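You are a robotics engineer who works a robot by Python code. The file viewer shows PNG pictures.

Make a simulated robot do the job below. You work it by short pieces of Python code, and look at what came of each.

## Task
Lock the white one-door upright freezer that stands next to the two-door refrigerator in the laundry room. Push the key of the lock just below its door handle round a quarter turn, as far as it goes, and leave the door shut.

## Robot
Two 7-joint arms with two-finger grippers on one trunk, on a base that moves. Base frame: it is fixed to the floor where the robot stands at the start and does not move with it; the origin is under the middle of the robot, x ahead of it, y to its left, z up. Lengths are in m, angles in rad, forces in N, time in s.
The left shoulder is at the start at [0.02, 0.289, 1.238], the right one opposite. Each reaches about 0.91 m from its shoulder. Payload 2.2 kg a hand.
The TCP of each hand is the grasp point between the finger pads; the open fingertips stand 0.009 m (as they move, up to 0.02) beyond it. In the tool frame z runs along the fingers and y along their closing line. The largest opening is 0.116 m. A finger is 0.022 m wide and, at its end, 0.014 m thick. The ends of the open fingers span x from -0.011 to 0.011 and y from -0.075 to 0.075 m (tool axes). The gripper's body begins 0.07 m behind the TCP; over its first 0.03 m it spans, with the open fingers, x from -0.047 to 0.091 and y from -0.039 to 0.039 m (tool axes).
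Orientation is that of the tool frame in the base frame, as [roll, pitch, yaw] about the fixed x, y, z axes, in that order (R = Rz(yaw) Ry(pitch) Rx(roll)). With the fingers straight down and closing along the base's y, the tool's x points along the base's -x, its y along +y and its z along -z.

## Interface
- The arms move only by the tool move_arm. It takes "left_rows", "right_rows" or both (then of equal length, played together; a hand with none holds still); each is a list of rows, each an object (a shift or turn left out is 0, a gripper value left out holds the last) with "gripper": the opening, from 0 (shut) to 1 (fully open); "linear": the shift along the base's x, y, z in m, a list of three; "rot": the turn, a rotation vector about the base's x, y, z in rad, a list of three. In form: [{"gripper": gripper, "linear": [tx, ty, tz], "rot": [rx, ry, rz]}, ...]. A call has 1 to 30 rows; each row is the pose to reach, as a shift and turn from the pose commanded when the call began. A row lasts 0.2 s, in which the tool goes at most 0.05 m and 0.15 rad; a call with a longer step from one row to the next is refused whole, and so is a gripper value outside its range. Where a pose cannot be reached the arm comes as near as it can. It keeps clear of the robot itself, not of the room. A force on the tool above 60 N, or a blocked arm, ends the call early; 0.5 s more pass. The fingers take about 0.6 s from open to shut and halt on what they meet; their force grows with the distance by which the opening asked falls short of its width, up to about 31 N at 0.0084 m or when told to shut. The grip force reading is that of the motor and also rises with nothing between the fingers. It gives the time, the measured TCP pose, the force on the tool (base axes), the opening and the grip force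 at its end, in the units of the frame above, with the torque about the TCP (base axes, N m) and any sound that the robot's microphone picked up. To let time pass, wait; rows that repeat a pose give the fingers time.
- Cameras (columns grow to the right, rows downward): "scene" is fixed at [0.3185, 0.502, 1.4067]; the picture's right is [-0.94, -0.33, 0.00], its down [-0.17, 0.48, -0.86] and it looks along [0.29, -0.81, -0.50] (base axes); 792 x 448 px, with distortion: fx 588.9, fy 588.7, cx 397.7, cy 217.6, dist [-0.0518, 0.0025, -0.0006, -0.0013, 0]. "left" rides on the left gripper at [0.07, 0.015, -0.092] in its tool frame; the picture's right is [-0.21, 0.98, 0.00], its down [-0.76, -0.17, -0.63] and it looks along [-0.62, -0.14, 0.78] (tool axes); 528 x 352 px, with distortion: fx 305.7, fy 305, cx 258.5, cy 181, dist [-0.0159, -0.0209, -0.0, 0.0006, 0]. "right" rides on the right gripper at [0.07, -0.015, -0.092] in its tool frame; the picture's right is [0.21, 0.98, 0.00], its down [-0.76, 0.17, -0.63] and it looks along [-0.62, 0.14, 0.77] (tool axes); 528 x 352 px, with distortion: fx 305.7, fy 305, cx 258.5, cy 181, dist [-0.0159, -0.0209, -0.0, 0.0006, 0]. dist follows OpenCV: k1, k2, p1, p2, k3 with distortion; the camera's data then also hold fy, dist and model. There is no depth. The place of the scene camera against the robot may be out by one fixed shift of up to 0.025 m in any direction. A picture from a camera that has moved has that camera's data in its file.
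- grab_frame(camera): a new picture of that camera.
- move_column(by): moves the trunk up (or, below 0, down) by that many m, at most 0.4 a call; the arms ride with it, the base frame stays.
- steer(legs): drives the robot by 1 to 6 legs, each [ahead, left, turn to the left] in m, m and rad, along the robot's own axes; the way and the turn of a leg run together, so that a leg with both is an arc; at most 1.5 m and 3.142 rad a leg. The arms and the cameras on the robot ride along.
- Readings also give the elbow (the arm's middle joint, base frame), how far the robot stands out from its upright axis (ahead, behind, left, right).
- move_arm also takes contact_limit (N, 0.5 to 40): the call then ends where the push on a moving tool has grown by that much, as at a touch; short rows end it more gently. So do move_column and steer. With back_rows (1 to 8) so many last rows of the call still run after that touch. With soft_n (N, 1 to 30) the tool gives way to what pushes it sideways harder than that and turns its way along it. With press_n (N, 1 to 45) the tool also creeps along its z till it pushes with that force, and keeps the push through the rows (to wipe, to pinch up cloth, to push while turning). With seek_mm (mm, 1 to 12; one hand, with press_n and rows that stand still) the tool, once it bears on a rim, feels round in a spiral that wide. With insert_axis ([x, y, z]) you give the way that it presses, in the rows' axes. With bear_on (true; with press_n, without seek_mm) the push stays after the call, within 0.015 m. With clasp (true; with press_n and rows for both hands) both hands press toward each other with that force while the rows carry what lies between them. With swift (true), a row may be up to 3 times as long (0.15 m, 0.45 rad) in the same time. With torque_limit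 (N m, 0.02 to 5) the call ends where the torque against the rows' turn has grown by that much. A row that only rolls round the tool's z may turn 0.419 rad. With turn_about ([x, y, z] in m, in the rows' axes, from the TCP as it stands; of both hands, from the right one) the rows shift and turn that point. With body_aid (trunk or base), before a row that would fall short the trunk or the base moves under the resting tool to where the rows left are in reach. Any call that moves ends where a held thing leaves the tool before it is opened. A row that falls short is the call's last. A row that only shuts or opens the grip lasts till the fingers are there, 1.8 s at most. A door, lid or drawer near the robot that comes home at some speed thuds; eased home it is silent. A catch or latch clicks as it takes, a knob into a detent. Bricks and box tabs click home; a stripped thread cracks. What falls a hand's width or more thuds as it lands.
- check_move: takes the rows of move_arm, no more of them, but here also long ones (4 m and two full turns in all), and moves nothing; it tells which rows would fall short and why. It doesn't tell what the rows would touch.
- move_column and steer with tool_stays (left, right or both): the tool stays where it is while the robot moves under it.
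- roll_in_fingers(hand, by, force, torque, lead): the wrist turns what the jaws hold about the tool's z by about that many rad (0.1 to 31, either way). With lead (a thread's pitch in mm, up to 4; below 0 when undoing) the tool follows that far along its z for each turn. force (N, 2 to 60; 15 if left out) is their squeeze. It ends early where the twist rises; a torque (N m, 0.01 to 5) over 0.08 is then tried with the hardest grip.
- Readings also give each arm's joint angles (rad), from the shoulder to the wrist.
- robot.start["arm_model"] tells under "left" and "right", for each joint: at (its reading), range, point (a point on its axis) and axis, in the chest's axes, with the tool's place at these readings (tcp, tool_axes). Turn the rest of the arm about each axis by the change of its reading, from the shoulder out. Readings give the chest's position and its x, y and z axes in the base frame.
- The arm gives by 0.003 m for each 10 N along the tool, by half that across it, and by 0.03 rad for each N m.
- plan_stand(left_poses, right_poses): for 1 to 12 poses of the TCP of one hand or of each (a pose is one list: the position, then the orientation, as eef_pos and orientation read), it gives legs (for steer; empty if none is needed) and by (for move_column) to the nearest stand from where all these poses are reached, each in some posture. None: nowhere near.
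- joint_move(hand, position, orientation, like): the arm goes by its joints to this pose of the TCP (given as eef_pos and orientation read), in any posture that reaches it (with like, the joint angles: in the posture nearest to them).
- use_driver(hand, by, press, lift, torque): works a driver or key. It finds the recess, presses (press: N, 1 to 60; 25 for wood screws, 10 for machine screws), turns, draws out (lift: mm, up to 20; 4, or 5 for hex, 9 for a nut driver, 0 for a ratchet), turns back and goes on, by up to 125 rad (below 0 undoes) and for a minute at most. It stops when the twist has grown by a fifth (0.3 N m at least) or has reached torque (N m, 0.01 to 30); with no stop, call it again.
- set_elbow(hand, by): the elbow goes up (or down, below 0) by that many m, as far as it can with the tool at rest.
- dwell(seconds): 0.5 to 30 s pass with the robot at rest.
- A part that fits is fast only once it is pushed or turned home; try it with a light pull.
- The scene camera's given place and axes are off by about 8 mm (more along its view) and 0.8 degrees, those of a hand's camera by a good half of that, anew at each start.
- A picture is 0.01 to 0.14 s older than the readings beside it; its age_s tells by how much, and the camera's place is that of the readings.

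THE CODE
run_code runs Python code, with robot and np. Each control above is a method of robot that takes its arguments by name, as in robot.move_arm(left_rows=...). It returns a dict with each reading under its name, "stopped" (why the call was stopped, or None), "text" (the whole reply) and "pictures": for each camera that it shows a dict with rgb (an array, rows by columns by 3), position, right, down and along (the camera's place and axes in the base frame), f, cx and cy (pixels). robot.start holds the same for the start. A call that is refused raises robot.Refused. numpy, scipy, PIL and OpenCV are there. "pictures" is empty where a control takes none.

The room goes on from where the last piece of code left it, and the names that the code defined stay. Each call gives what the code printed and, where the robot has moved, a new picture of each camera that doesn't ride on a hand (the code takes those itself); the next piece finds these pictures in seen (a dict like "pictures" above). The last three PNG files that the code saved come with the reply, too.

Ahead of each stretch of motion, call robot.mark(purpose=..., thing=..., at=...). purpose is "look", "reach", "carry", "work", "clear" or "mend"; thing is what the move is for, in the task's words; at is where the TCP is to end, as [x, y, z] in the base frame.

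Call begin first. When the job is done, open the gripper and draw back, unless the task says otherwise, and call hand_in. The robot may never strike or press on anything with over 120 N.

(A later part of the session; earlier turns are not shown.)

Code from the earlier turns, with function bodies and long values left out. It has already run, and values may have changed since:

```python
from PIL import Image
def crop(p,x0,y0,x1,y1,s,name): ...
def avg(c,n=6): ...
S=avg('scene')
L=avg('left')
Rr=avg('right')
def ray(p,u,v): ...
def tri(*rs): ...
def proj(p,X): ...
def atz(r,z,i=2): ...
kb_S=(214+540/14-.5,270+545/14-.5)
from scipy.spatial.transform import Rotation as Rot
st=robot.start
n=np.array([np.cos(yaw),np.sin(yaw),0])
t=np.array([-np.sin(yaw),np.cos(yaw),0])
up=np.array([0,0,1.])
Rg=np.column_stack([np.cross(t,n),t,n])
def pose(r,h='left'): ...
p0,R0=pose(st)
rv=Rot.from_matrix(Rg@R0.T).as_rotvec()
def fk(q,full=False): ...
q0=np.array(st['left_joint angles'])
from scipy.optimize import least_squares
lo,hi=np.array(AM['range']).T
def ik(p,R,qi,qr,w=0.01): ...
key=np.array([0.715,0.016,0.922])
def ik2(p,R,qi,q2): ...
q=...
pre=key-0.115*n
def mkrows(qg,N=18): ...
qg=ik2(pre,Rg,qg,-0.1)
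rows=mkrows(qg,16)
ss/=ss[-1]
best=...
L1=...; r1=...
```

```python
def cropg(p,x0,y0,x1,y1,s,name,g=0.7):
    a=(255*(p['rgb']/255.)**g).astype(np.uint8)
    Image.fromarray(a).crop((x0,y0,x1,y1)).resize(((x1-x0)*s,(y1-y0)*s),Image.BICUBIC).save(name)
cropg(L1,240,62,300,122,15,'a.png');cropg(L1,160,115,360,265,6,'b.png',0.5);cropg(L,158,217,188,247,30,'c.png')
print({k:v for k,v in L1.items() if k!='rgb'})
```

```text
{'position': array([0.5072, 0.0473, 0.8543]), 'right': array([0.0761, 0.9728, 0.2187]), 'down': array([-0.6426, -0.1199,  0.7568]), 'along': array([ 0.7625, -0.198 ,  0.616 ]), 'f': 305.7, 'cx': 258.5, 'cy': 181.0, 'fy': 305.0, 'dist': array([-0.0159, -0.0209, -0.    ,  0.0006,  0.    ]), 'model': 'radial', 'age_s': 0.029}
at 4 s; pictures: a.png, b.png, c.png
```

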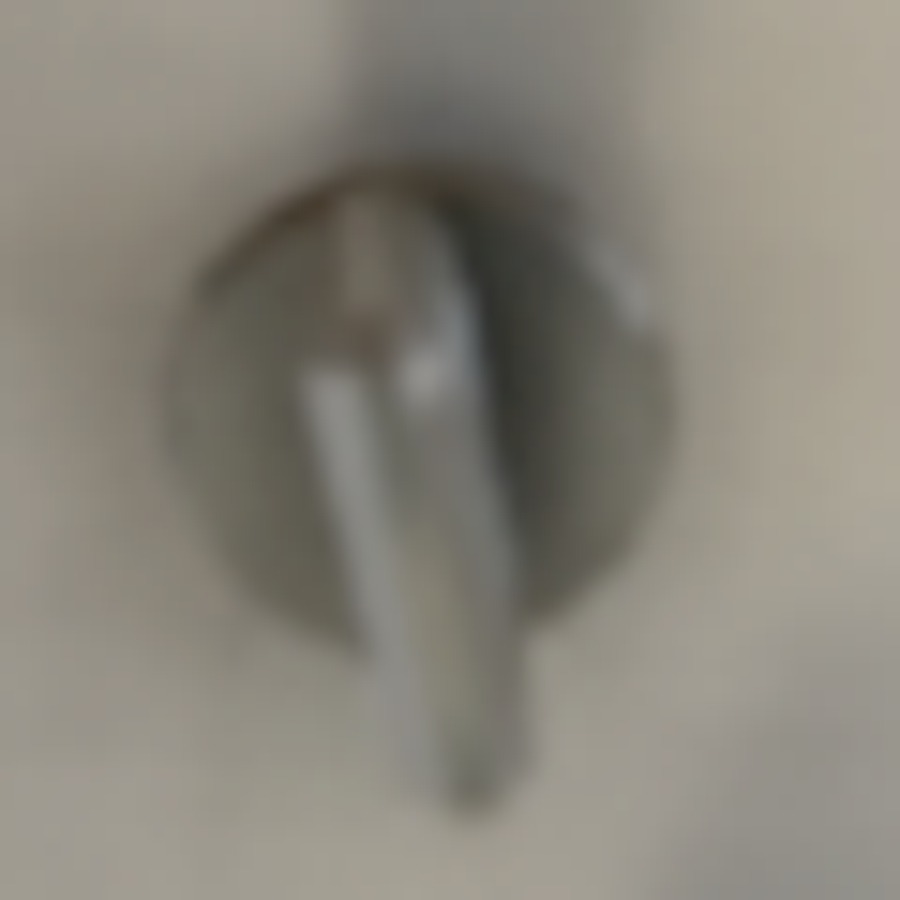

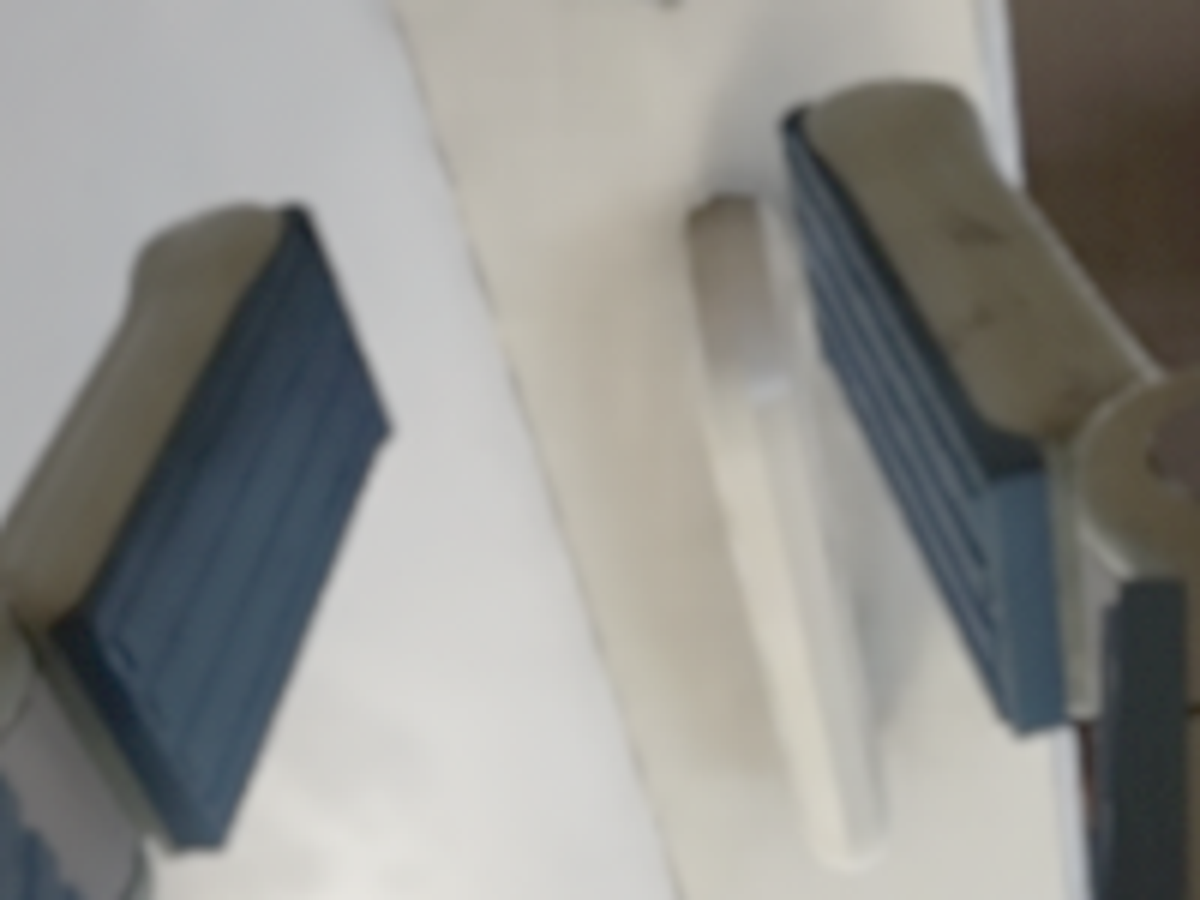

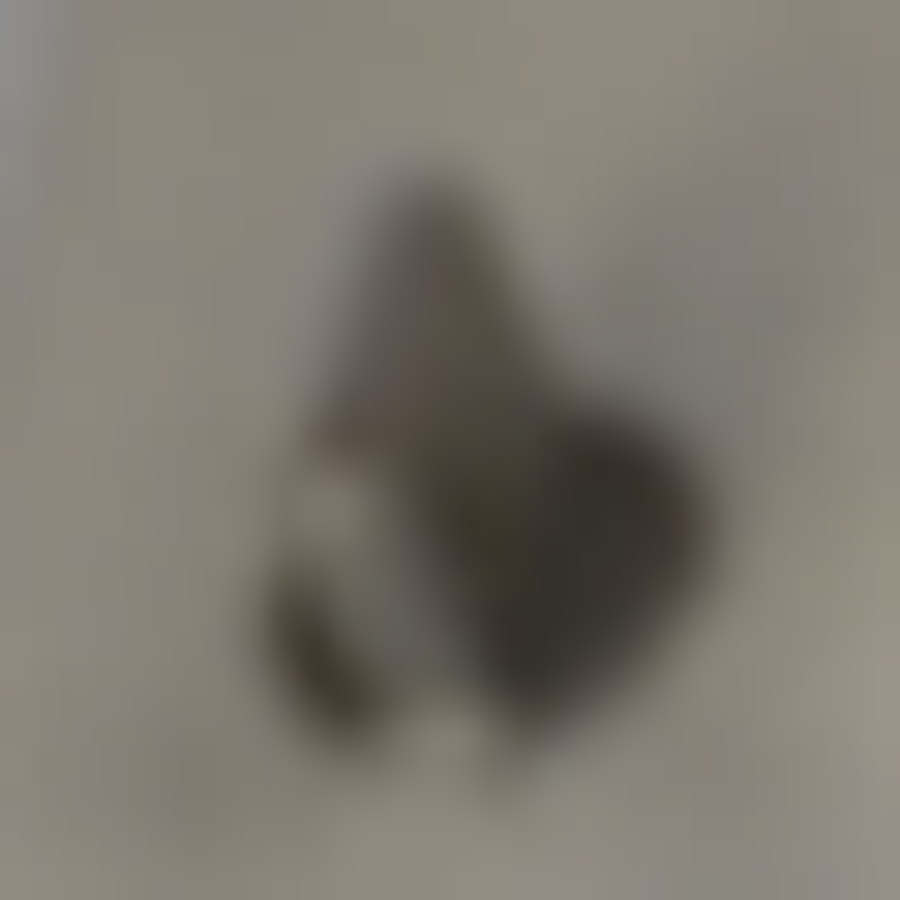

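```python
def px(o,s,u,v): return np.array([o[0]+u/s-.5,o[1]+v/s-.5])
def adj(p,e,Rt=np.eye(3)):
    q=dict(p);dR=Rot.from_rotvec(Rt@e[3:]).as_matrix()
    q['position']=p['position']+Rt@e[:3]
    for k in('right','down','along'):q[k]=dR@p[k]
    return q
p1,R1=pose(r1);pr,RR=pose(st,'right')
extra=[]
def res(x):
    eL,eR,eS=x[:6],x[6:12],x[12:18];C=x[18:21];ln,hh,zt,hw,yw=x[21:26]
    nn=np.array([np.cos(yw),np.sin(yw),0])
    l0,l1,rr_,s=adj(L,eL,R0),adj(L1,eL,R1),adj(Rr,eR,RR),adj(S,eS)
    B=C-ln*nn-hh*up;T=C-ln*nn+hh*up
    o=[]
    def ob(c,X,uv,sg=1):o.extend((proj(c,X)-uv)/sg)
    for X,a,b,c in((C,(420,412),(485,590),(365,395)),(B,(345,365),(420,175),(540,545)),(T,(425,800),(320,470),(505,362))):
        ob(l1,X,px((240,62),15,*a));ob(l0,X,px((158,217),30,*b),.7);ob(s,X,px((214,270),14,*c),.7)
    ob(rr_,B,np.array([382.5,213.5]),1.5)
    g=0.0329/2
    for sx,sy,a in((1,-1,(305,208)),(-1,-1,(393,432)),(1,1,(782,120)),(-1,1,(825,355))):
        ob(l1,p1+R1@[sx*hw,sy*g,zt],px((160,115),6,*a),1.2)
    for sx,sy,a in((-1,-1,(662,435)),(1,-1,(672,518)),(-1,1,(575,535))):
        ob(s,p1+R1@[sx*hw,sy*g,zt],px((200,230),6,*a),.8)
    g=0.1143/2
    for sx,sy,a in((1,-1,(205,363)),(-1,-1,(254,432)),(1,1,(838,245)),(-1,1,(828,330))):
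        ob(l0,p0+R0@[sx*hw,sy*g,x[26]],px((0,0),2,*a),2)
    for sx,sy,a in((1,-1,(182,211)),(-1,-1,(194,300)),(1,1,(820,332)),(-1,1,(770,403))):
        ob(rr_,pr+RR@[sx*hw,sy*g,x[26]],px((0,0),2,*a),2)
    for sx,sy,a in((1,-1,(718,490)),(-1,-1,(770,499))):
        ob(s,p0+R0@[sx*hw,sy*g,x[26]],px((0,0),2,*a),1.5)
    for sx,sy,a in((1,-1,(903,168)),(-1,-1,(932,172))):
        ob(s,pr+RR@[sx*hw,sy*g,x[26]],px((0,0),2,*a),1.5)
    for f in extra:f(ob,x,C,B,T,s)
    return np.r_[o,eL[:3]/.003,eL[3:]/.006,eR[:3]/.003,eR[3:]/.006,eS[:3]/.015,eS[3:]/.01,(zt-.018)/.004,(hw-.0105)/.001,(yw+.077)/.015,(x[26]-.009)/.002]
x0=np.r_[np.zeros(18),.73,.016,.93,.02,.011,.018,.0105,-.077,.009]
sol=least_squares(res,x0,x_scale=0.01);x=sol.x
print(x[:6],x[6:12],x[12:18],x[18:],sep='\n');print(sol.fun.round(1))
print(np.sqrt(np.diag(np.linalg.inv(sol.jac.T@sol.jac)))[18:])
print(tri(ray(L1,*px((240,62),15,420,412)),ray(L,*px((158,217),30,485,590))))
```

```text
[-0.0008  0.0043  0.009   0.0154  0.0068  0.018 ]
[-0.0077 -0.0022  0.0063 -0.0166  0.019  -0.0274]
[-0.0028  0.0139 -0.0152 -0.0013 -0.0098 -0.0013]
[ 0.7066  0.0199  0.9307  0.0175  0.0096  0.0163  0.0084 -0.0691  0.0084]
[ -0.7  -1.2  -0.4  -0.2   0.7  -0.9   0.6  -1.8  -1.    1.    0.6  -2.9
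   2.3  -1.6  -0.8   1.3   1.2  -1.4   6.   -3.4   0.3   2.5  -1.3  -2.1
   2.7   1.4   2.3  -2.5  -0.5   3.7  -1.1  -0.4  -0.1   2.5   0.3   1.7
  -1.2  -0.7  -3.4   2.1  -2.6   0.9   0.7   0.3  -0.4  -0.7  -2.5   1.9
  -0.5  -0.1  15.1   2.6 -15.2  -2.8   7.4   1.1  -9.9  -1.   -0.3   1.4
   3.    2.6   1.1   3.   -2.6  -0.7   2.1  -2.8   3.2  -4.6  -0.2   0.9
  -1.   -0.1  -1.   -0.1  -0.4  -2.1   0.5  -0.3]
[0.0011 0.0005 0.0006 0.0009 0.0004 0.0008 0.0002 0.0138 0.0009]
(array([0.7132, 0.0217, 0.9375]), [0.003162054488722743, 0.003162054488722629])
at 4 s; pictures: none, as the robot has not moved
```

```python
def res(x):
    eL,eR,eS=x[:6],x[6:12],x[12:18];C=x[18:21];ln,hh,zt,hw,yw=x[21:26]
    nn=np.array([np.cos(yw),np.sin(yw),0])
    l0,l1,rr_,s=adj(L,eL,R0),adj(L1,eL,R1),adj(Rr,eR,RR),adj(S,eS)
    B=C-ln*nn-hh*up;T=C-ln*nn+hh*up
    o=[]
    def ob(c,X,uv,sg=1):o.extend((proj(c,X)-uv)/sg)
    for X,a,b,c in((C,(420,412),(485,590),(365,395)),(B,(345,365),(420,175),(540,545)),(T,(425,800),(320,470),(505,362))):
        ob(l1,X,px((240,62),15,*a));ob(l0,X,px((158,217),30,*b),.7);ob(s,X,px((214,270),14,*c),.7)
    ob(rr_,B,np.array([382.5,213.5]),1.5)
    g=0.0329/2+x[27]
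    for sx,sy,a in((1,-1,(305,208)),(-1,-1,(393,432)),(1,1,(782,120)),(-1,1,(825,355))):
        ob(l1,p1+R1@[sx*hw,sy*g,zt],px((160,115),6,*a),1.2)
    for sx,sy,a in((-1,-1,(662,435)),(1,-1,(672,518)),(-1,1,(575,535))):
        ob(s,p1+R1@[sx*hw,sy*g,zt],px((200,230),6,*a),.8)
    g=0.1143/2+x[28]
    for sx,sy,a in((1,-1,(205,363)),(-1,-1,(254,432)),(1,1,(838,245)),(-1,1,(828,330))):
        ob(l0,p0+R0@[sx*hw,sy*g,x[26]],px((0,0),2,*a),2)
    for sx,sy,a in((1,-1,(182,211)),(-1,-1,(194,300)),(1,1,(820,332)),(-1,1,(770,403))):
        ob(rr_,pr+RR@[sx*hw,sy*g,x[26]],px((0,0),2,*a),2)
    for sx,sy,a in((-1,-1,(718,490)),(1,-1,(770,499))):
        ob(s,p0+R0@[sx*hw,sy*g,x[26]],px((0,0),2,*a),1.5)
    for sx,sy,a in((-1,-1,(903,168)),(1,-1,(932,172))):
        ob(s,pr+RR@[sx*hw,sy*g,x[26]],px((0,0),2,*a),1.5)
    for f in extra:f(ob,x,C,B,T,s)
    return np.r_[o,eL[:3]/.003,eL[3:]/.006,eR[:3]/.003,eR[3:]/.006,eS[:3]/.015,eS[3:]/.01,(zt-.018)/.004,(hw-.0105)/.001,(yw+.077)/.015,(x[26]-.009)/.003,x[27:29]/.002]
x0=np.r_[np.zeros(18),.73,.016,.93,.02,.011,.018,.0105,-.077,.009,0,0]
sol=least_squares(res,x0,x_scale=0.01);x=sol.x
print(x[:6],x[6:12],x[12:18],x[18:],sep='\n');print(sol.fun.round(1))
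print(np.sqrt(np.diag(np.linalg.inv(sol.jac.T@sol.jac)))[18:])
print(R0.T@(L['position']-p0),R1.T@(L1['position']-p1),RR.T@(Rr['position']-pr))
g=robot.grab_frame(camera='left');print(g['text'])
```

```text
[0.0075 0.0045 0.0016 0.0076 0.0003 0.0071]
[ 0.0008 -0.003  -0.0023 -0.01    0.0151 -0.0202]
[-0.0113  0.0114 -0.0103  0.0083 -0.0207  0.0059]
[ 0.7115  0.0204  0.9296  0.0182  0.0101  0.0188  0.0107 -0.0697  0.0116
  0.0008  0.0076]
[-1.6 -0.2  0.1 -0.5 -0.3  0.2  0.1 -0.6 -0.4  0.4  0.1 -1.5  1.4 -0.9
 -0.1  1.1  0.3 -0.6  4.4 -2.9  1.3  0.3  0.9 -0.2  0.9 -0.   1.   0.2
 -0.1  1.1 -0.   0.4 -0.6  0.8 -1.5 -0.4 -1.5 -0.5 -1.5 -0.2 -1.4  1.3
  0.1 -0.9 -0.5  0.7 -1.2  0.8 -0.5  0.8  1.1  0.1 -0.2 -0.  -0.2  0.3
 -0.2 -0.2  2.5  1.5  0.5  1.3  0.   1.2  0.3 -1.  -0.8 -1.7  2.5 -3.4
 -0.8  0.8 -0.7  0.8 -2.1  0.6  0.2  0.2  0.5  0.9  0.4  3.8]
[0.0013 0.0006 0.0006 0.0009 0.0004 0.0009 0.0002 0.0139 0.001  0.0003
 0.0008]
[ 0.0683  0.0167 -0.0906] [ 0.0699  0.0151 -0.0932] [ 0.0695 -0.0139 -0.0919]
taken
at 4 s; pictures: none, as the robot has not moved
```

```python
C=x[18:21].copy()
cmd=pre.copy()
gp=C-0.024*n
for a in(-1.8,1.8):
    rows=[dict(linear=(gp-cmd).tolist())]+[dict(linear=(gp-cmd).tolist(),rot=(n*a*k/12).tolist()) for k in range(1,13)]
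    c=robot.check_move(left_rows=rows);print(c)
q1=np.array(r1['left_joint angles'])
for q2 in(-.2,0,.2): print(ik2(gp,Rg,q1,q2))
print(fk(q1),p1,R1,Rg)
```

```text
{'stopped': None, 'text': 'every row is in reach', 'every row is in reach': '', 'pictures': {}}
{'stopped': None, 'text': 'every row is in reach', 'every row is in reach': '', 'pictures': {}}
[ 1.5594 -0.2     0.4681  1.2352  0.1085  1.3028 -0.502 ]
[ 1.4075 -0.      0.8304  1.2353 -0.1793  1.2932 -0.7825]
[ 0.9826  0.1711  1.5711  1.2408 -0.6752  1.0844 -1.2653]
(array([0.5953, 0.0258, 0.9263]), array([[ 0.0019,  0.0751,  0.9972],
       [ 0.0023,  0.9972, -0.0751],
       [-1.    ,  0.0025,  0.0017]])) [0.5992 0.0249 0.9239] [[-0.0027  0.0759  0.9971]
 [ 0.0039  0.9971 -0.0759]
 [-1.      0.0037 -0.003 ]] [[ 0.      0.0769  0.997 ]
 [ 0.      0.997  -0.0769]
 [-1.      0.      0.    ]]
at 4 s; pictures: scene
```

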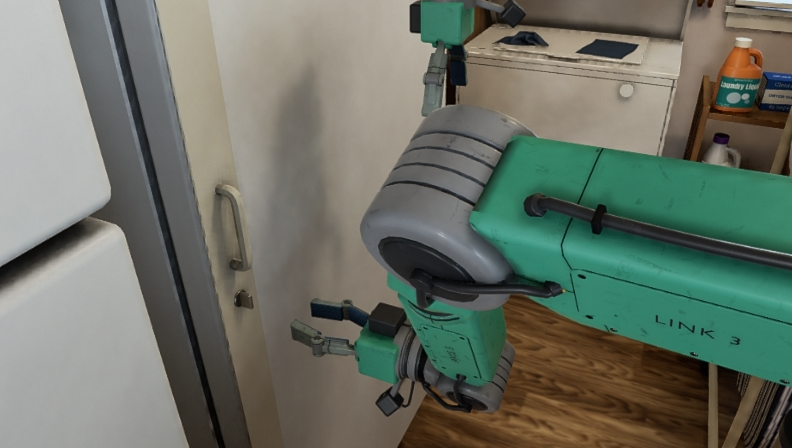

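```python
off=p1-cmd   # measured minus commanded
tgt=C-0.047*n
d=tgt-p1
robot.mark(purpose='reach',thing='key of the freezer lock',at=tgt.tolist())
r2=robot.move_arm(left_rows=[dict(linear=(d*s).tolist(),gripper=0.3-0.11*s) for s in(.15,.4,.65,.85,.96,1)]);cmd=cmd+d
print(r2['text'])
L2=avg('left');S2_=avg('scene');p2,R2=pose(r2)
cropg(L2,195,95,315,215,8,'a.png',0.6);cropg(S2_,220,270,310,340,12,'b.png')
```

```text
t: 6.1
left_eef_pos: [0.6644, 0.0239, 0.9271]
left_orientation: [2.16, 1.564, 2.086]
left_ft_force: [0.7, -0.4, 0.2]
left_moment: [0.02, 0.03, 0.01]
left_finger_gap: 0.0195
left_finger_force: 0.2
left_joint angles: [1.59, -0.195, 0.473, 1.354, 0.117, 1.395, -0.497]
left_elbow: [0.3751, 0.2067, 1.2193]
right_eef_pos: [0.5081, -0.2236, 1.1473]
right_orientation: [3.139, -0.001, 3.141]
right_ft_force: [0.5, -0.2, -0.7]
right_moment: [-0.01, -0.03, 0.01]
right_finger_gap: 0.1147
right_finger_force: 0.0
right_joint angles: [2.637, -0.063, 0.122, 1.731, -0.005, -0.901, 0.14]
right_elbow: [0.2185, -0.2612, 1.5406]
left joints allow a turn about the tool's z of: [2.618, -4.887]
trunk travel left (down, up): [-0.381, 0.109]
robot x, y, heading: [0.0014, -0.0018, -0.0]
stands out: [0.688, 0.304, 0.355, 0.351]
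chest position: [0.0047, -0.0002, 1.2365]
chest axes: [[1.0, 0.0, -0.0045], [0.0, 1.0, 0.0009], [0.0045, -0.0009, 1.0]]
at 6 s; pictures: scene, a.png, b.png
```

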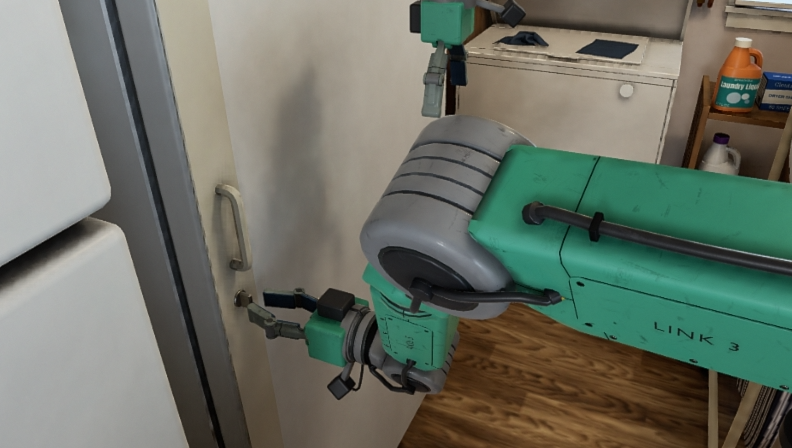

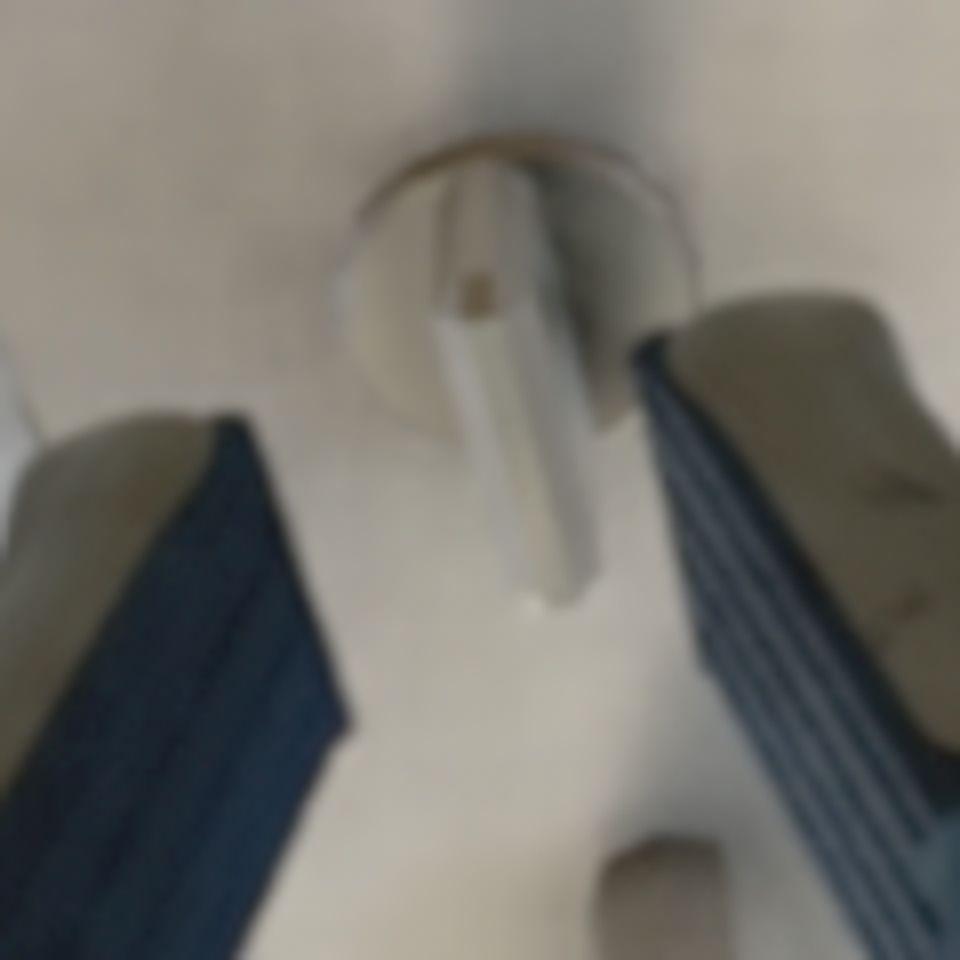

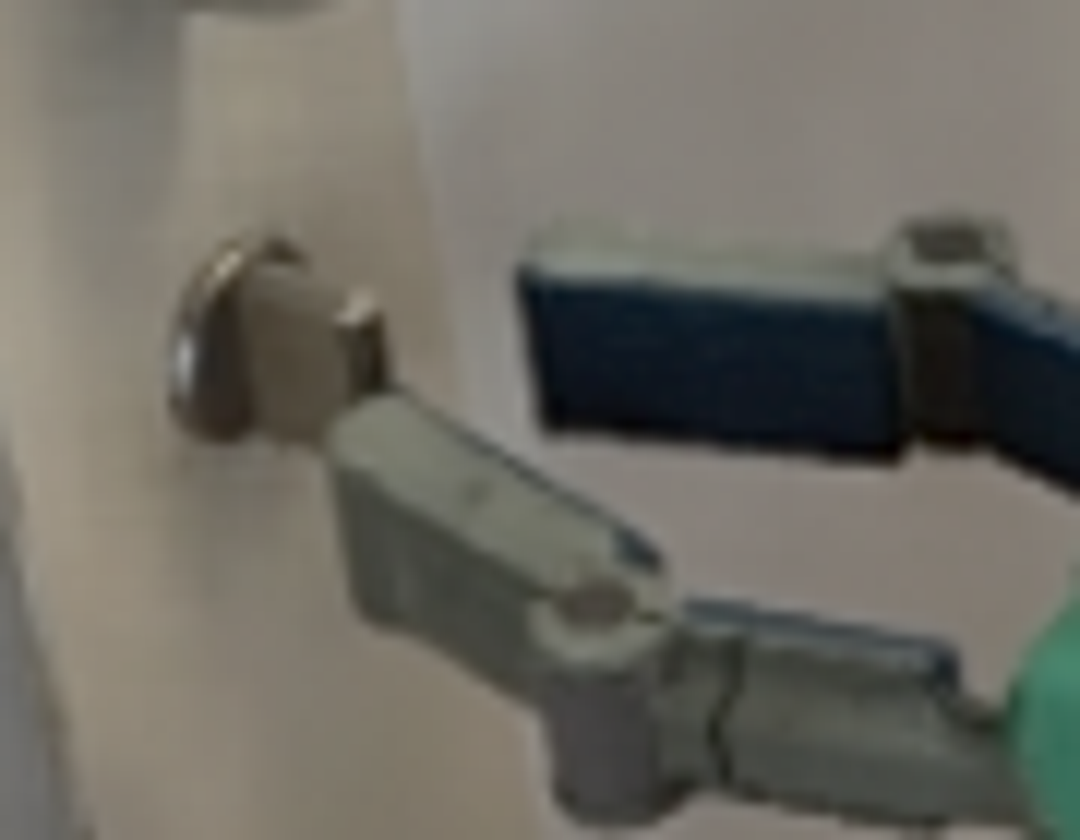

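```python
co=np.array([.07,.015,-.092])
print('tcp via cam',L2['position']-R2@co,p2,cmd, L1['position']-R1@co,p1,pre)
s=adj(S,x[12:18]);l2=adj(L2,x[:6],R2);l1=adj(L1,x[:6],R1)
A=lambda u,v:ray(l2,*px((195,95),8,u,v));Bs=lambda u,v:ray(s,*px((220,270),12,u,v))
f1=tri(A(352,725),Bs(518,272));f2=tri(A(245,420),Bs(540,432));f3=tri(A(700,660),Bs(398,390))
kT=tri(A(555,605),Bs(358,305));kB=tri(A(478,318),ray(s,*kb_S));kC=tri(A(520,300),Bs(243,340))
for nm,v in zip('f-y_top f-y_bot f+y_top kT kB kC'.split(),(f1,f2,f3,kT,kB,kC)):print(nm,v[0],R2.T@(v[0]-p2),v[1][0])
tip=(f1[0]+f3[0])/2+(f2[0]-f1[0])/2
print('tip',R2.T@(tip-p2),'key end rel tip',R2.T@((kT[0]+kB[0])/2-tip),'C rel tip',R2.T@(kC[0]-tip))
print('L1-L2',tri(A(520,300),ray(l1,*px((240,62),15,420,420))))
# y from hand camera alone
def toolray(u,v):
    o,d=A(u,v);return R2.T@(o-p2),R2.T@d
for uv,xx in(((245,420),.0107),((630,358),.0107),((352,725),-.0107),((700,660),-.0107),((478,318),.009),((555,605),-.011),((520,300),-.001)):
    print(uv,atz(toolray(*uv),xx,0))
```

```text
tcp via cam [0.6639 0.0251 0.9284] [0.6644 0.0239 0.9271] [0.6658 0.0239 0.9277] [0.598  0.0251 0.924 ] [0.5992 0.0249 0.9239] [0.6003 0.0248 0.922 ]
f-y_top [0.6815 0.0118 0.9388] [-0.0119 -0.0107  0.0179] 0.0011082284786621238
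f-y_bot [0.6819 0.0119 0.9173] [ 0.0097 -0.0107  0.0184] 0.000902081735260951
f+y_top [0.6832 0.0327 0.9384] [-0.0113  0.0102  0.018 ] 0.000831424215601165
kT [0.6933 0.0232 0.9404] [-0.0134  0.0016  0.0288] 0.0005053556563314388
kB [0.6926 0.0237 0.9191] [0.0079 0.0018 0.0281] 0.00040043030917539044
kC [0.7111 0.0216 0.9295] [-0.0025  0.0012  0.0467] 0.0011819859232010048
tip [-0.0008 -0.0002  0.0182] key end rel tip [-0.002   0.0019  0.0102] C rel tip [-0.0017  0.0014  0.0285]
L1-L2 (array([0.7217, 0.0201, 0.9345]), [0.000286898774993038, 0.00028689877499301264])
(245, 420) [ 0.0107 -0.0097  0.0178]
(630, 358) [0.0107 0.011  0.0167]
(352, 725) [-0.0107 -0.0096  0.0175]
(700, 660) [-0.0107  0.0109  0.0181]
(478, 318) [0.009  0.0024 0.0266]
(555, 605) [-0.011   0.0024  0.026 ]
(520, 300) [-0.001   0.0024  0.0454]
at 6 s; pictures: none, as the robot has not moved
```

```python
d=0.024*n+0.0018*t+0.0017*up
robot.mark(purpose='reach',thing='key of the freezer lock',at=(p2+d).tolist())
lat=0.0018*t+0.0017*up
r3=robot.move_arm(left_rows=[dict(linear=(0.024*n*s+lat*min(1,2*s)).tolist()) for s in(.2,.4,.6,.8,1)],contact_limit=5);cmd=cmd+d
print(r3['text'])
L3=avg('left');S3=avg('scene');p3,R3=pose(r3)
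cropg(L3,195,95,315,215,8,'a.png',0.6);cropg(S3,220,270,310,340,12,'b.png')
```

```text
t: 7.6
left_eef_pos: [0.6896, 0.0242, 0.9297]
left_orientation: [2.157, 1.564, 2.086]
left_ft_force: [0.4, 0.6, -0.1]
left_moment: [-0.01, -0.03, 0.02]
left_finger_gap: 0.0195
left_finger_force: 0.1
left_joint angles: [1.574, -0.197, 0.464, 1.262, 0.113, 1.316, -0.501]
left_elbow: [0.3729, 0.2045, 1.213]
right_eef_pos: [0.5081, -0.2237, 1.1472]
right_orientation: [3.139, -0.001, 3.141]
right_ft_force: [-1.2, -0.7, 0.2]
right_moment: [0.03, 0.01, -0.04]
right_finger_gap: 0.1147
right_finger_force: 0.1
right_joint angles: [2.637, -0.063, 0.122, 1.731, -0.005, -0.901, 0.14]
right_elbow: [0.2185, -0.2612, 1.5406]
left joints allow a turn about the tool's z of: [2.618, -4.712]
trunk travel left (down, up): [-0.381, 0.109]
robot x, y, heading: [0.0014, -0.0018, -0.0]
stands out: [0.712, 0.304, 0.355, 0.351]
chest position: [0.0048, -0.0002, 1.2365]
chest axes: [[1.0, 0.0, -0.0046], [0.0, 1.0, 0.0009], [0.0046, -0.0009, 1.0]]
at 8 s; pictures: scene, a.png, b.png
```

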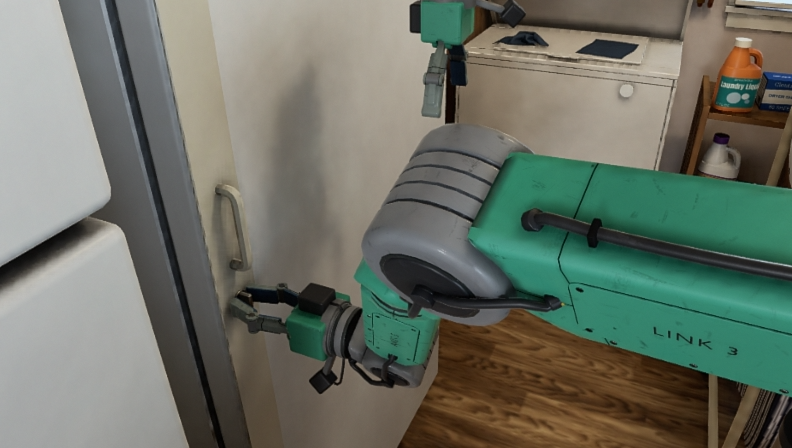

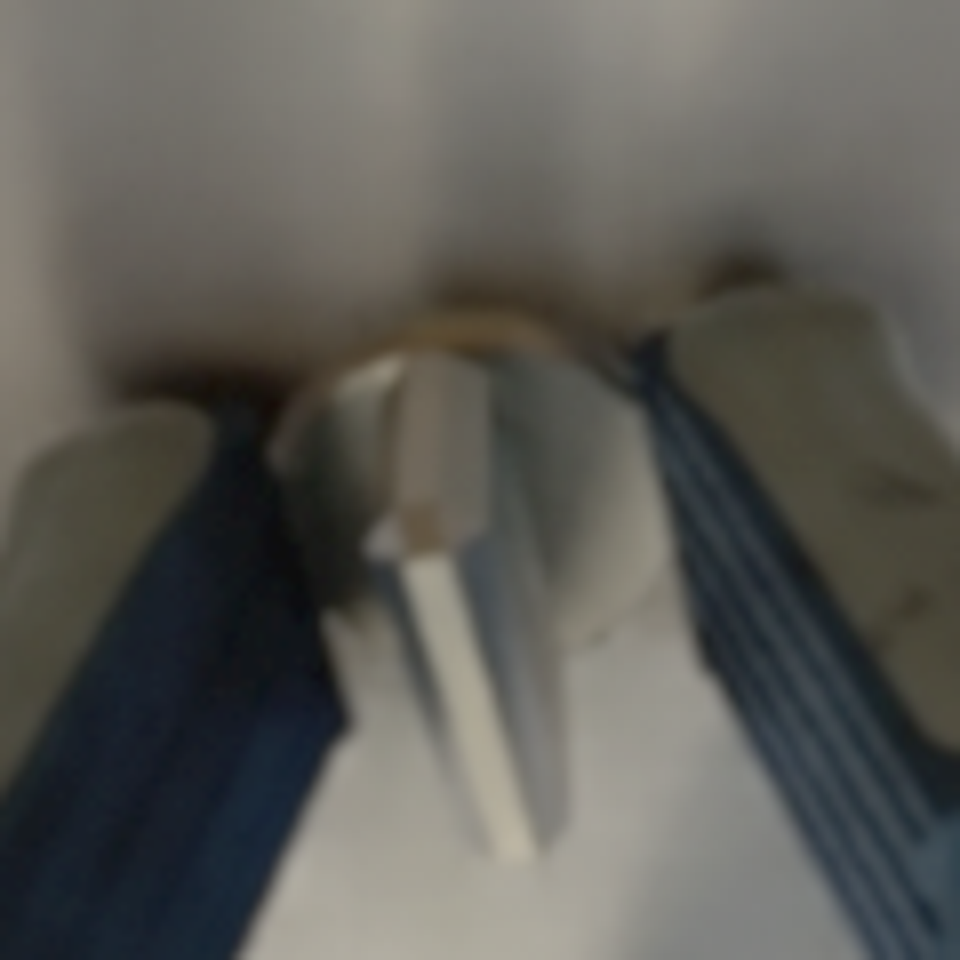

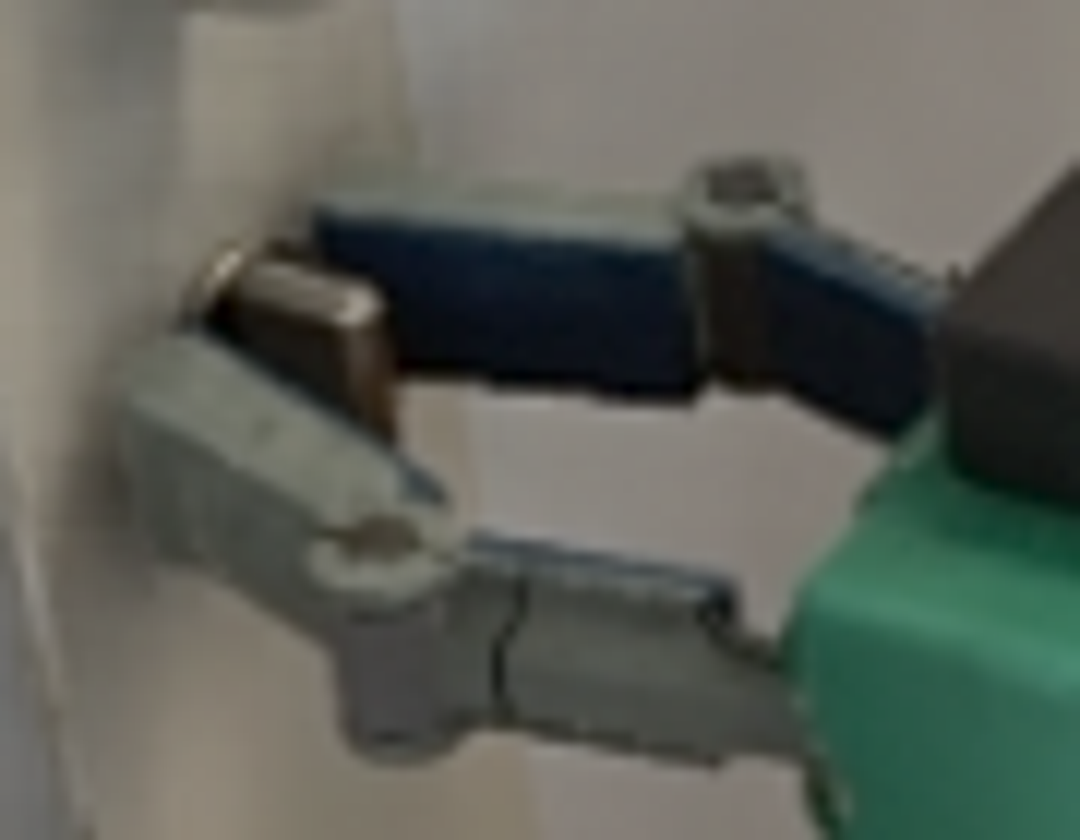

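```python
robot.mark(purpose='work',thing='key of the freezer lock',at=p3.tolist())
def show(r):
    p,R=pose(r)
    print(r['stopped'],'| p',p,'roll deg',np.degrees(Rot.from_matrix(R@R3.T).as_rotvec()@n).round(1),'F',r['left_ft_force'],'M',r['left_moment'],'gap',r['left_finger_gap'],r['left_finger_force'])
    print([l for l in r['text'].split('\n') if not l.startswith(('left_','right_','chest','stands','robot x','trunk'))])
r4=robot.move_arm(left_rows=[dict(gripper=0)]);show(r4)
if np.linalg.norm(r4['left_ft_force'])<8:
    ax=R3[:,2]
    r5=robot.move_arm(left_rows=[dict(rot=(ax*a).tolist()) for a in (.03,.06,.09,.12,.15,.18,.21,.25)],torque_limit=0.2);show(r5)
L4=avg('left');S4=avg('scene')
cropg(L4,195,95,315,215,8,'a.png',0.6);cropg(S4,220,270,310,340,12,'b.png')
```

```text
None | p [0.6893 0.0237 0.9297] roll deg -0.4 F [-0.6, -0.4, -0.8] M [-0.01, 0.03, 0.01] gap 0.0054 30.7
['t: 8.4', "left joints allow a turn about the tool's z of: [2.618, -4.712]"]
None | p [0.6894 0.0237 0.9297] roll deg 14.1 F [-1.4, 0.2, 0.2] M [-0.01, -0.11, -0.03] gap 0.0054 30.8
['t: 10.4', "left joints allow a turn about the tool's z of: [2.443, -5.061]"]
at 10 s; pictures: scene, a.png, b.png
```

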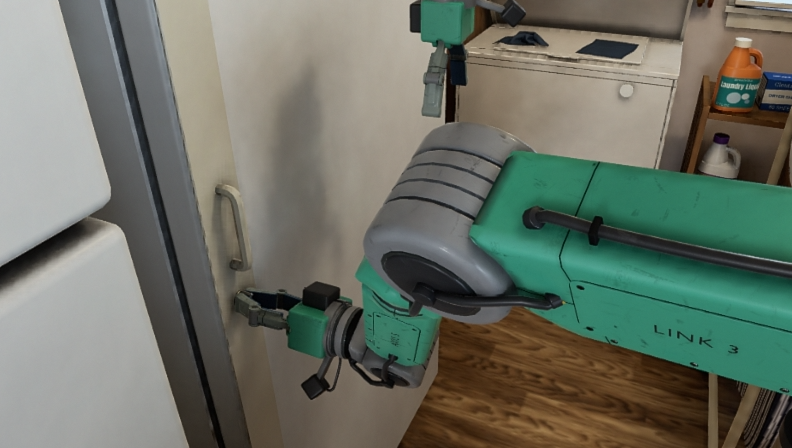

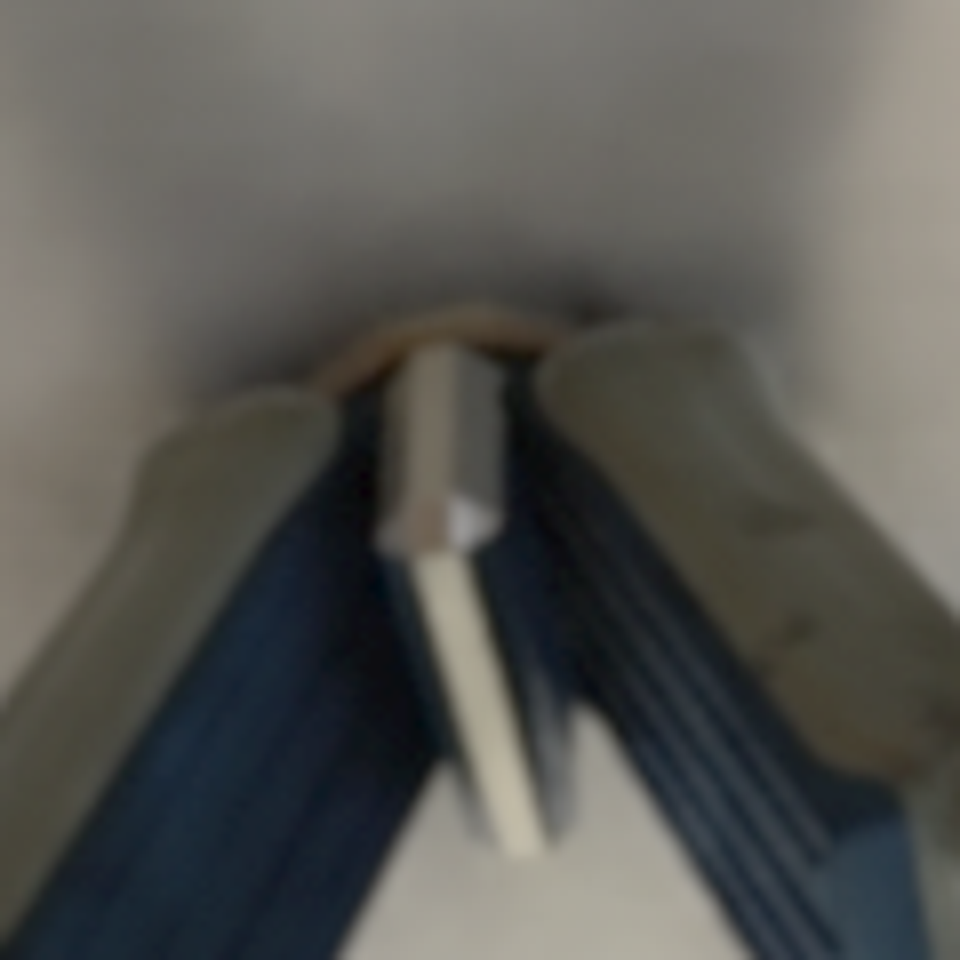

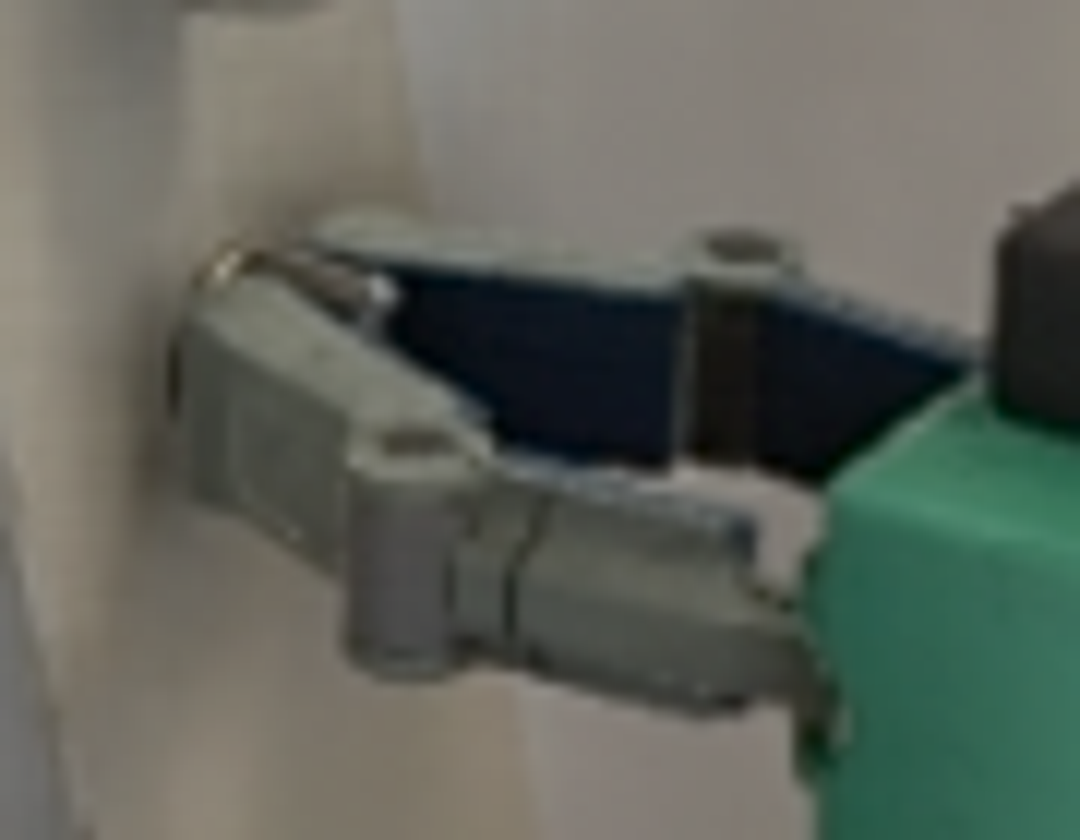

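```python
angs=[.08,.2,.34,.48,.62,.76,.9,1.03,1.13,1.2,1.25,1.29,1.32,1.35,1.38,1.41,1.44,1.47,1.5]
r6=robot.move_arm(left_rows=[dict(rot=(ax*a).tolist()) for a in angs],torque_limit=0.2);show(r6)
L5=avg('left');S5=avg('scene')
cropg(L5,0,0,528,352,2,'c.png');cropg(L5,195,95,315,215,8,'a.png',0.6);cropg(S5,210,250,310,340,10,'b.png')
```

```text
stopped in row 15 (left hand): the torque grew by the amount asked; the commanded pose is now the measured one | p [0.6893 0.0237 0.9299] roll deg 89.8 F [1.0, -2.9, 0.3] M [-0.07, -0.01, 0.01] gap 0.0054 30.8
['t: 13.8', "left joints allow a turn about the tool's z of: [1.047, -6.283]", 'heard: click', 'stopped in row 15 (left hand): the torque grew by the amount asked; the commanded pose is now the measured one']
at 14 s; pictures: scene, c.png, a.png, b.png
```

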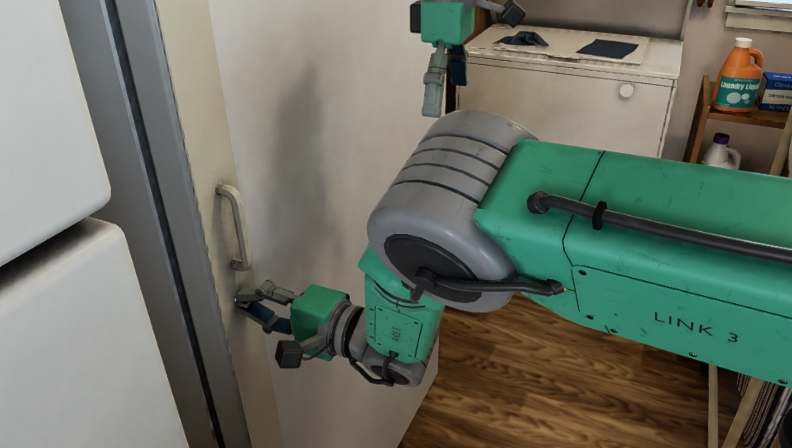

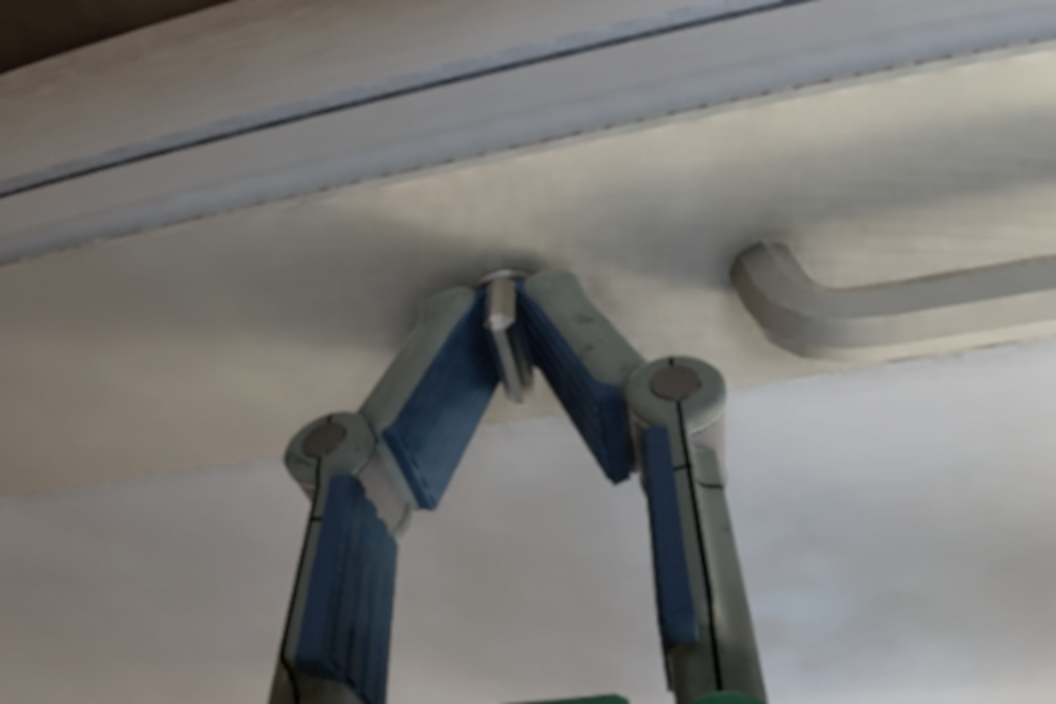

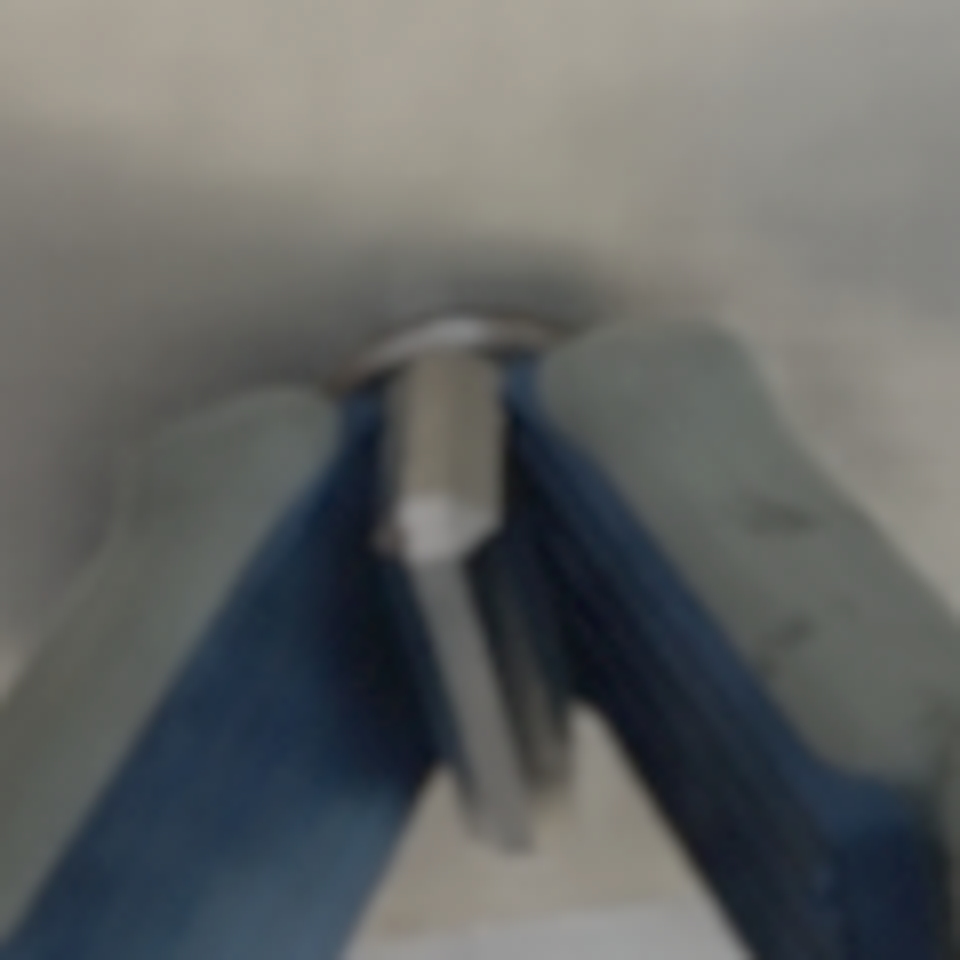

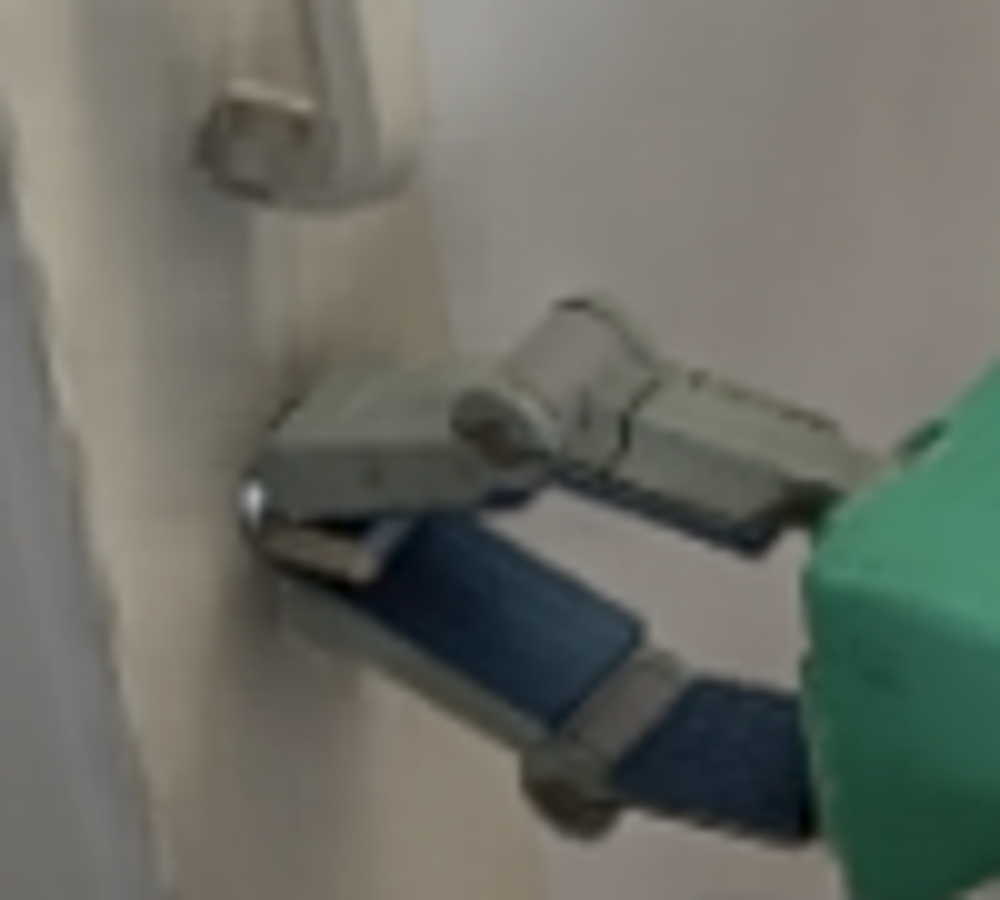

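```python
p6,R6=pose(r6)
rows=[dict(gripper=0.2)]+[dict(linear=(-n*b).tolist(),gripper=g) for b,g in((.008,.2),(.022,.2),(.04,.2),(.06,.2),(.075,.6),(.085,1.0))]
c=robot.check_move(left_rows=rows)['text'];print(c)
if c.startswith('every row'):
    robot.mark(purpose='clear',thing='key of the freezer lock',at=(p6-.085*n).tolist())
    r7=robot.move_arm(left_rows=rows);show(r7)
    L6=avg('left');S6=avg('scene')
    cropg(L6,0,0,528,352,2,'a.png');cropg(S6,214,270,274,330,14,'b.png')
```

```text
every row is in reach
None | p [0.6023 0.0301 0.9327] roll deg 89.9 F [0.6, -0.5, 0.6] M [-0.01, -0.01, 0.01] gap 0.1137 0.2
['t: 16.0', "left joints allow a turn about the tool's z of: [0.698, -6.283]"]
at 16 s; pictures: scene, a.png, b.png
```

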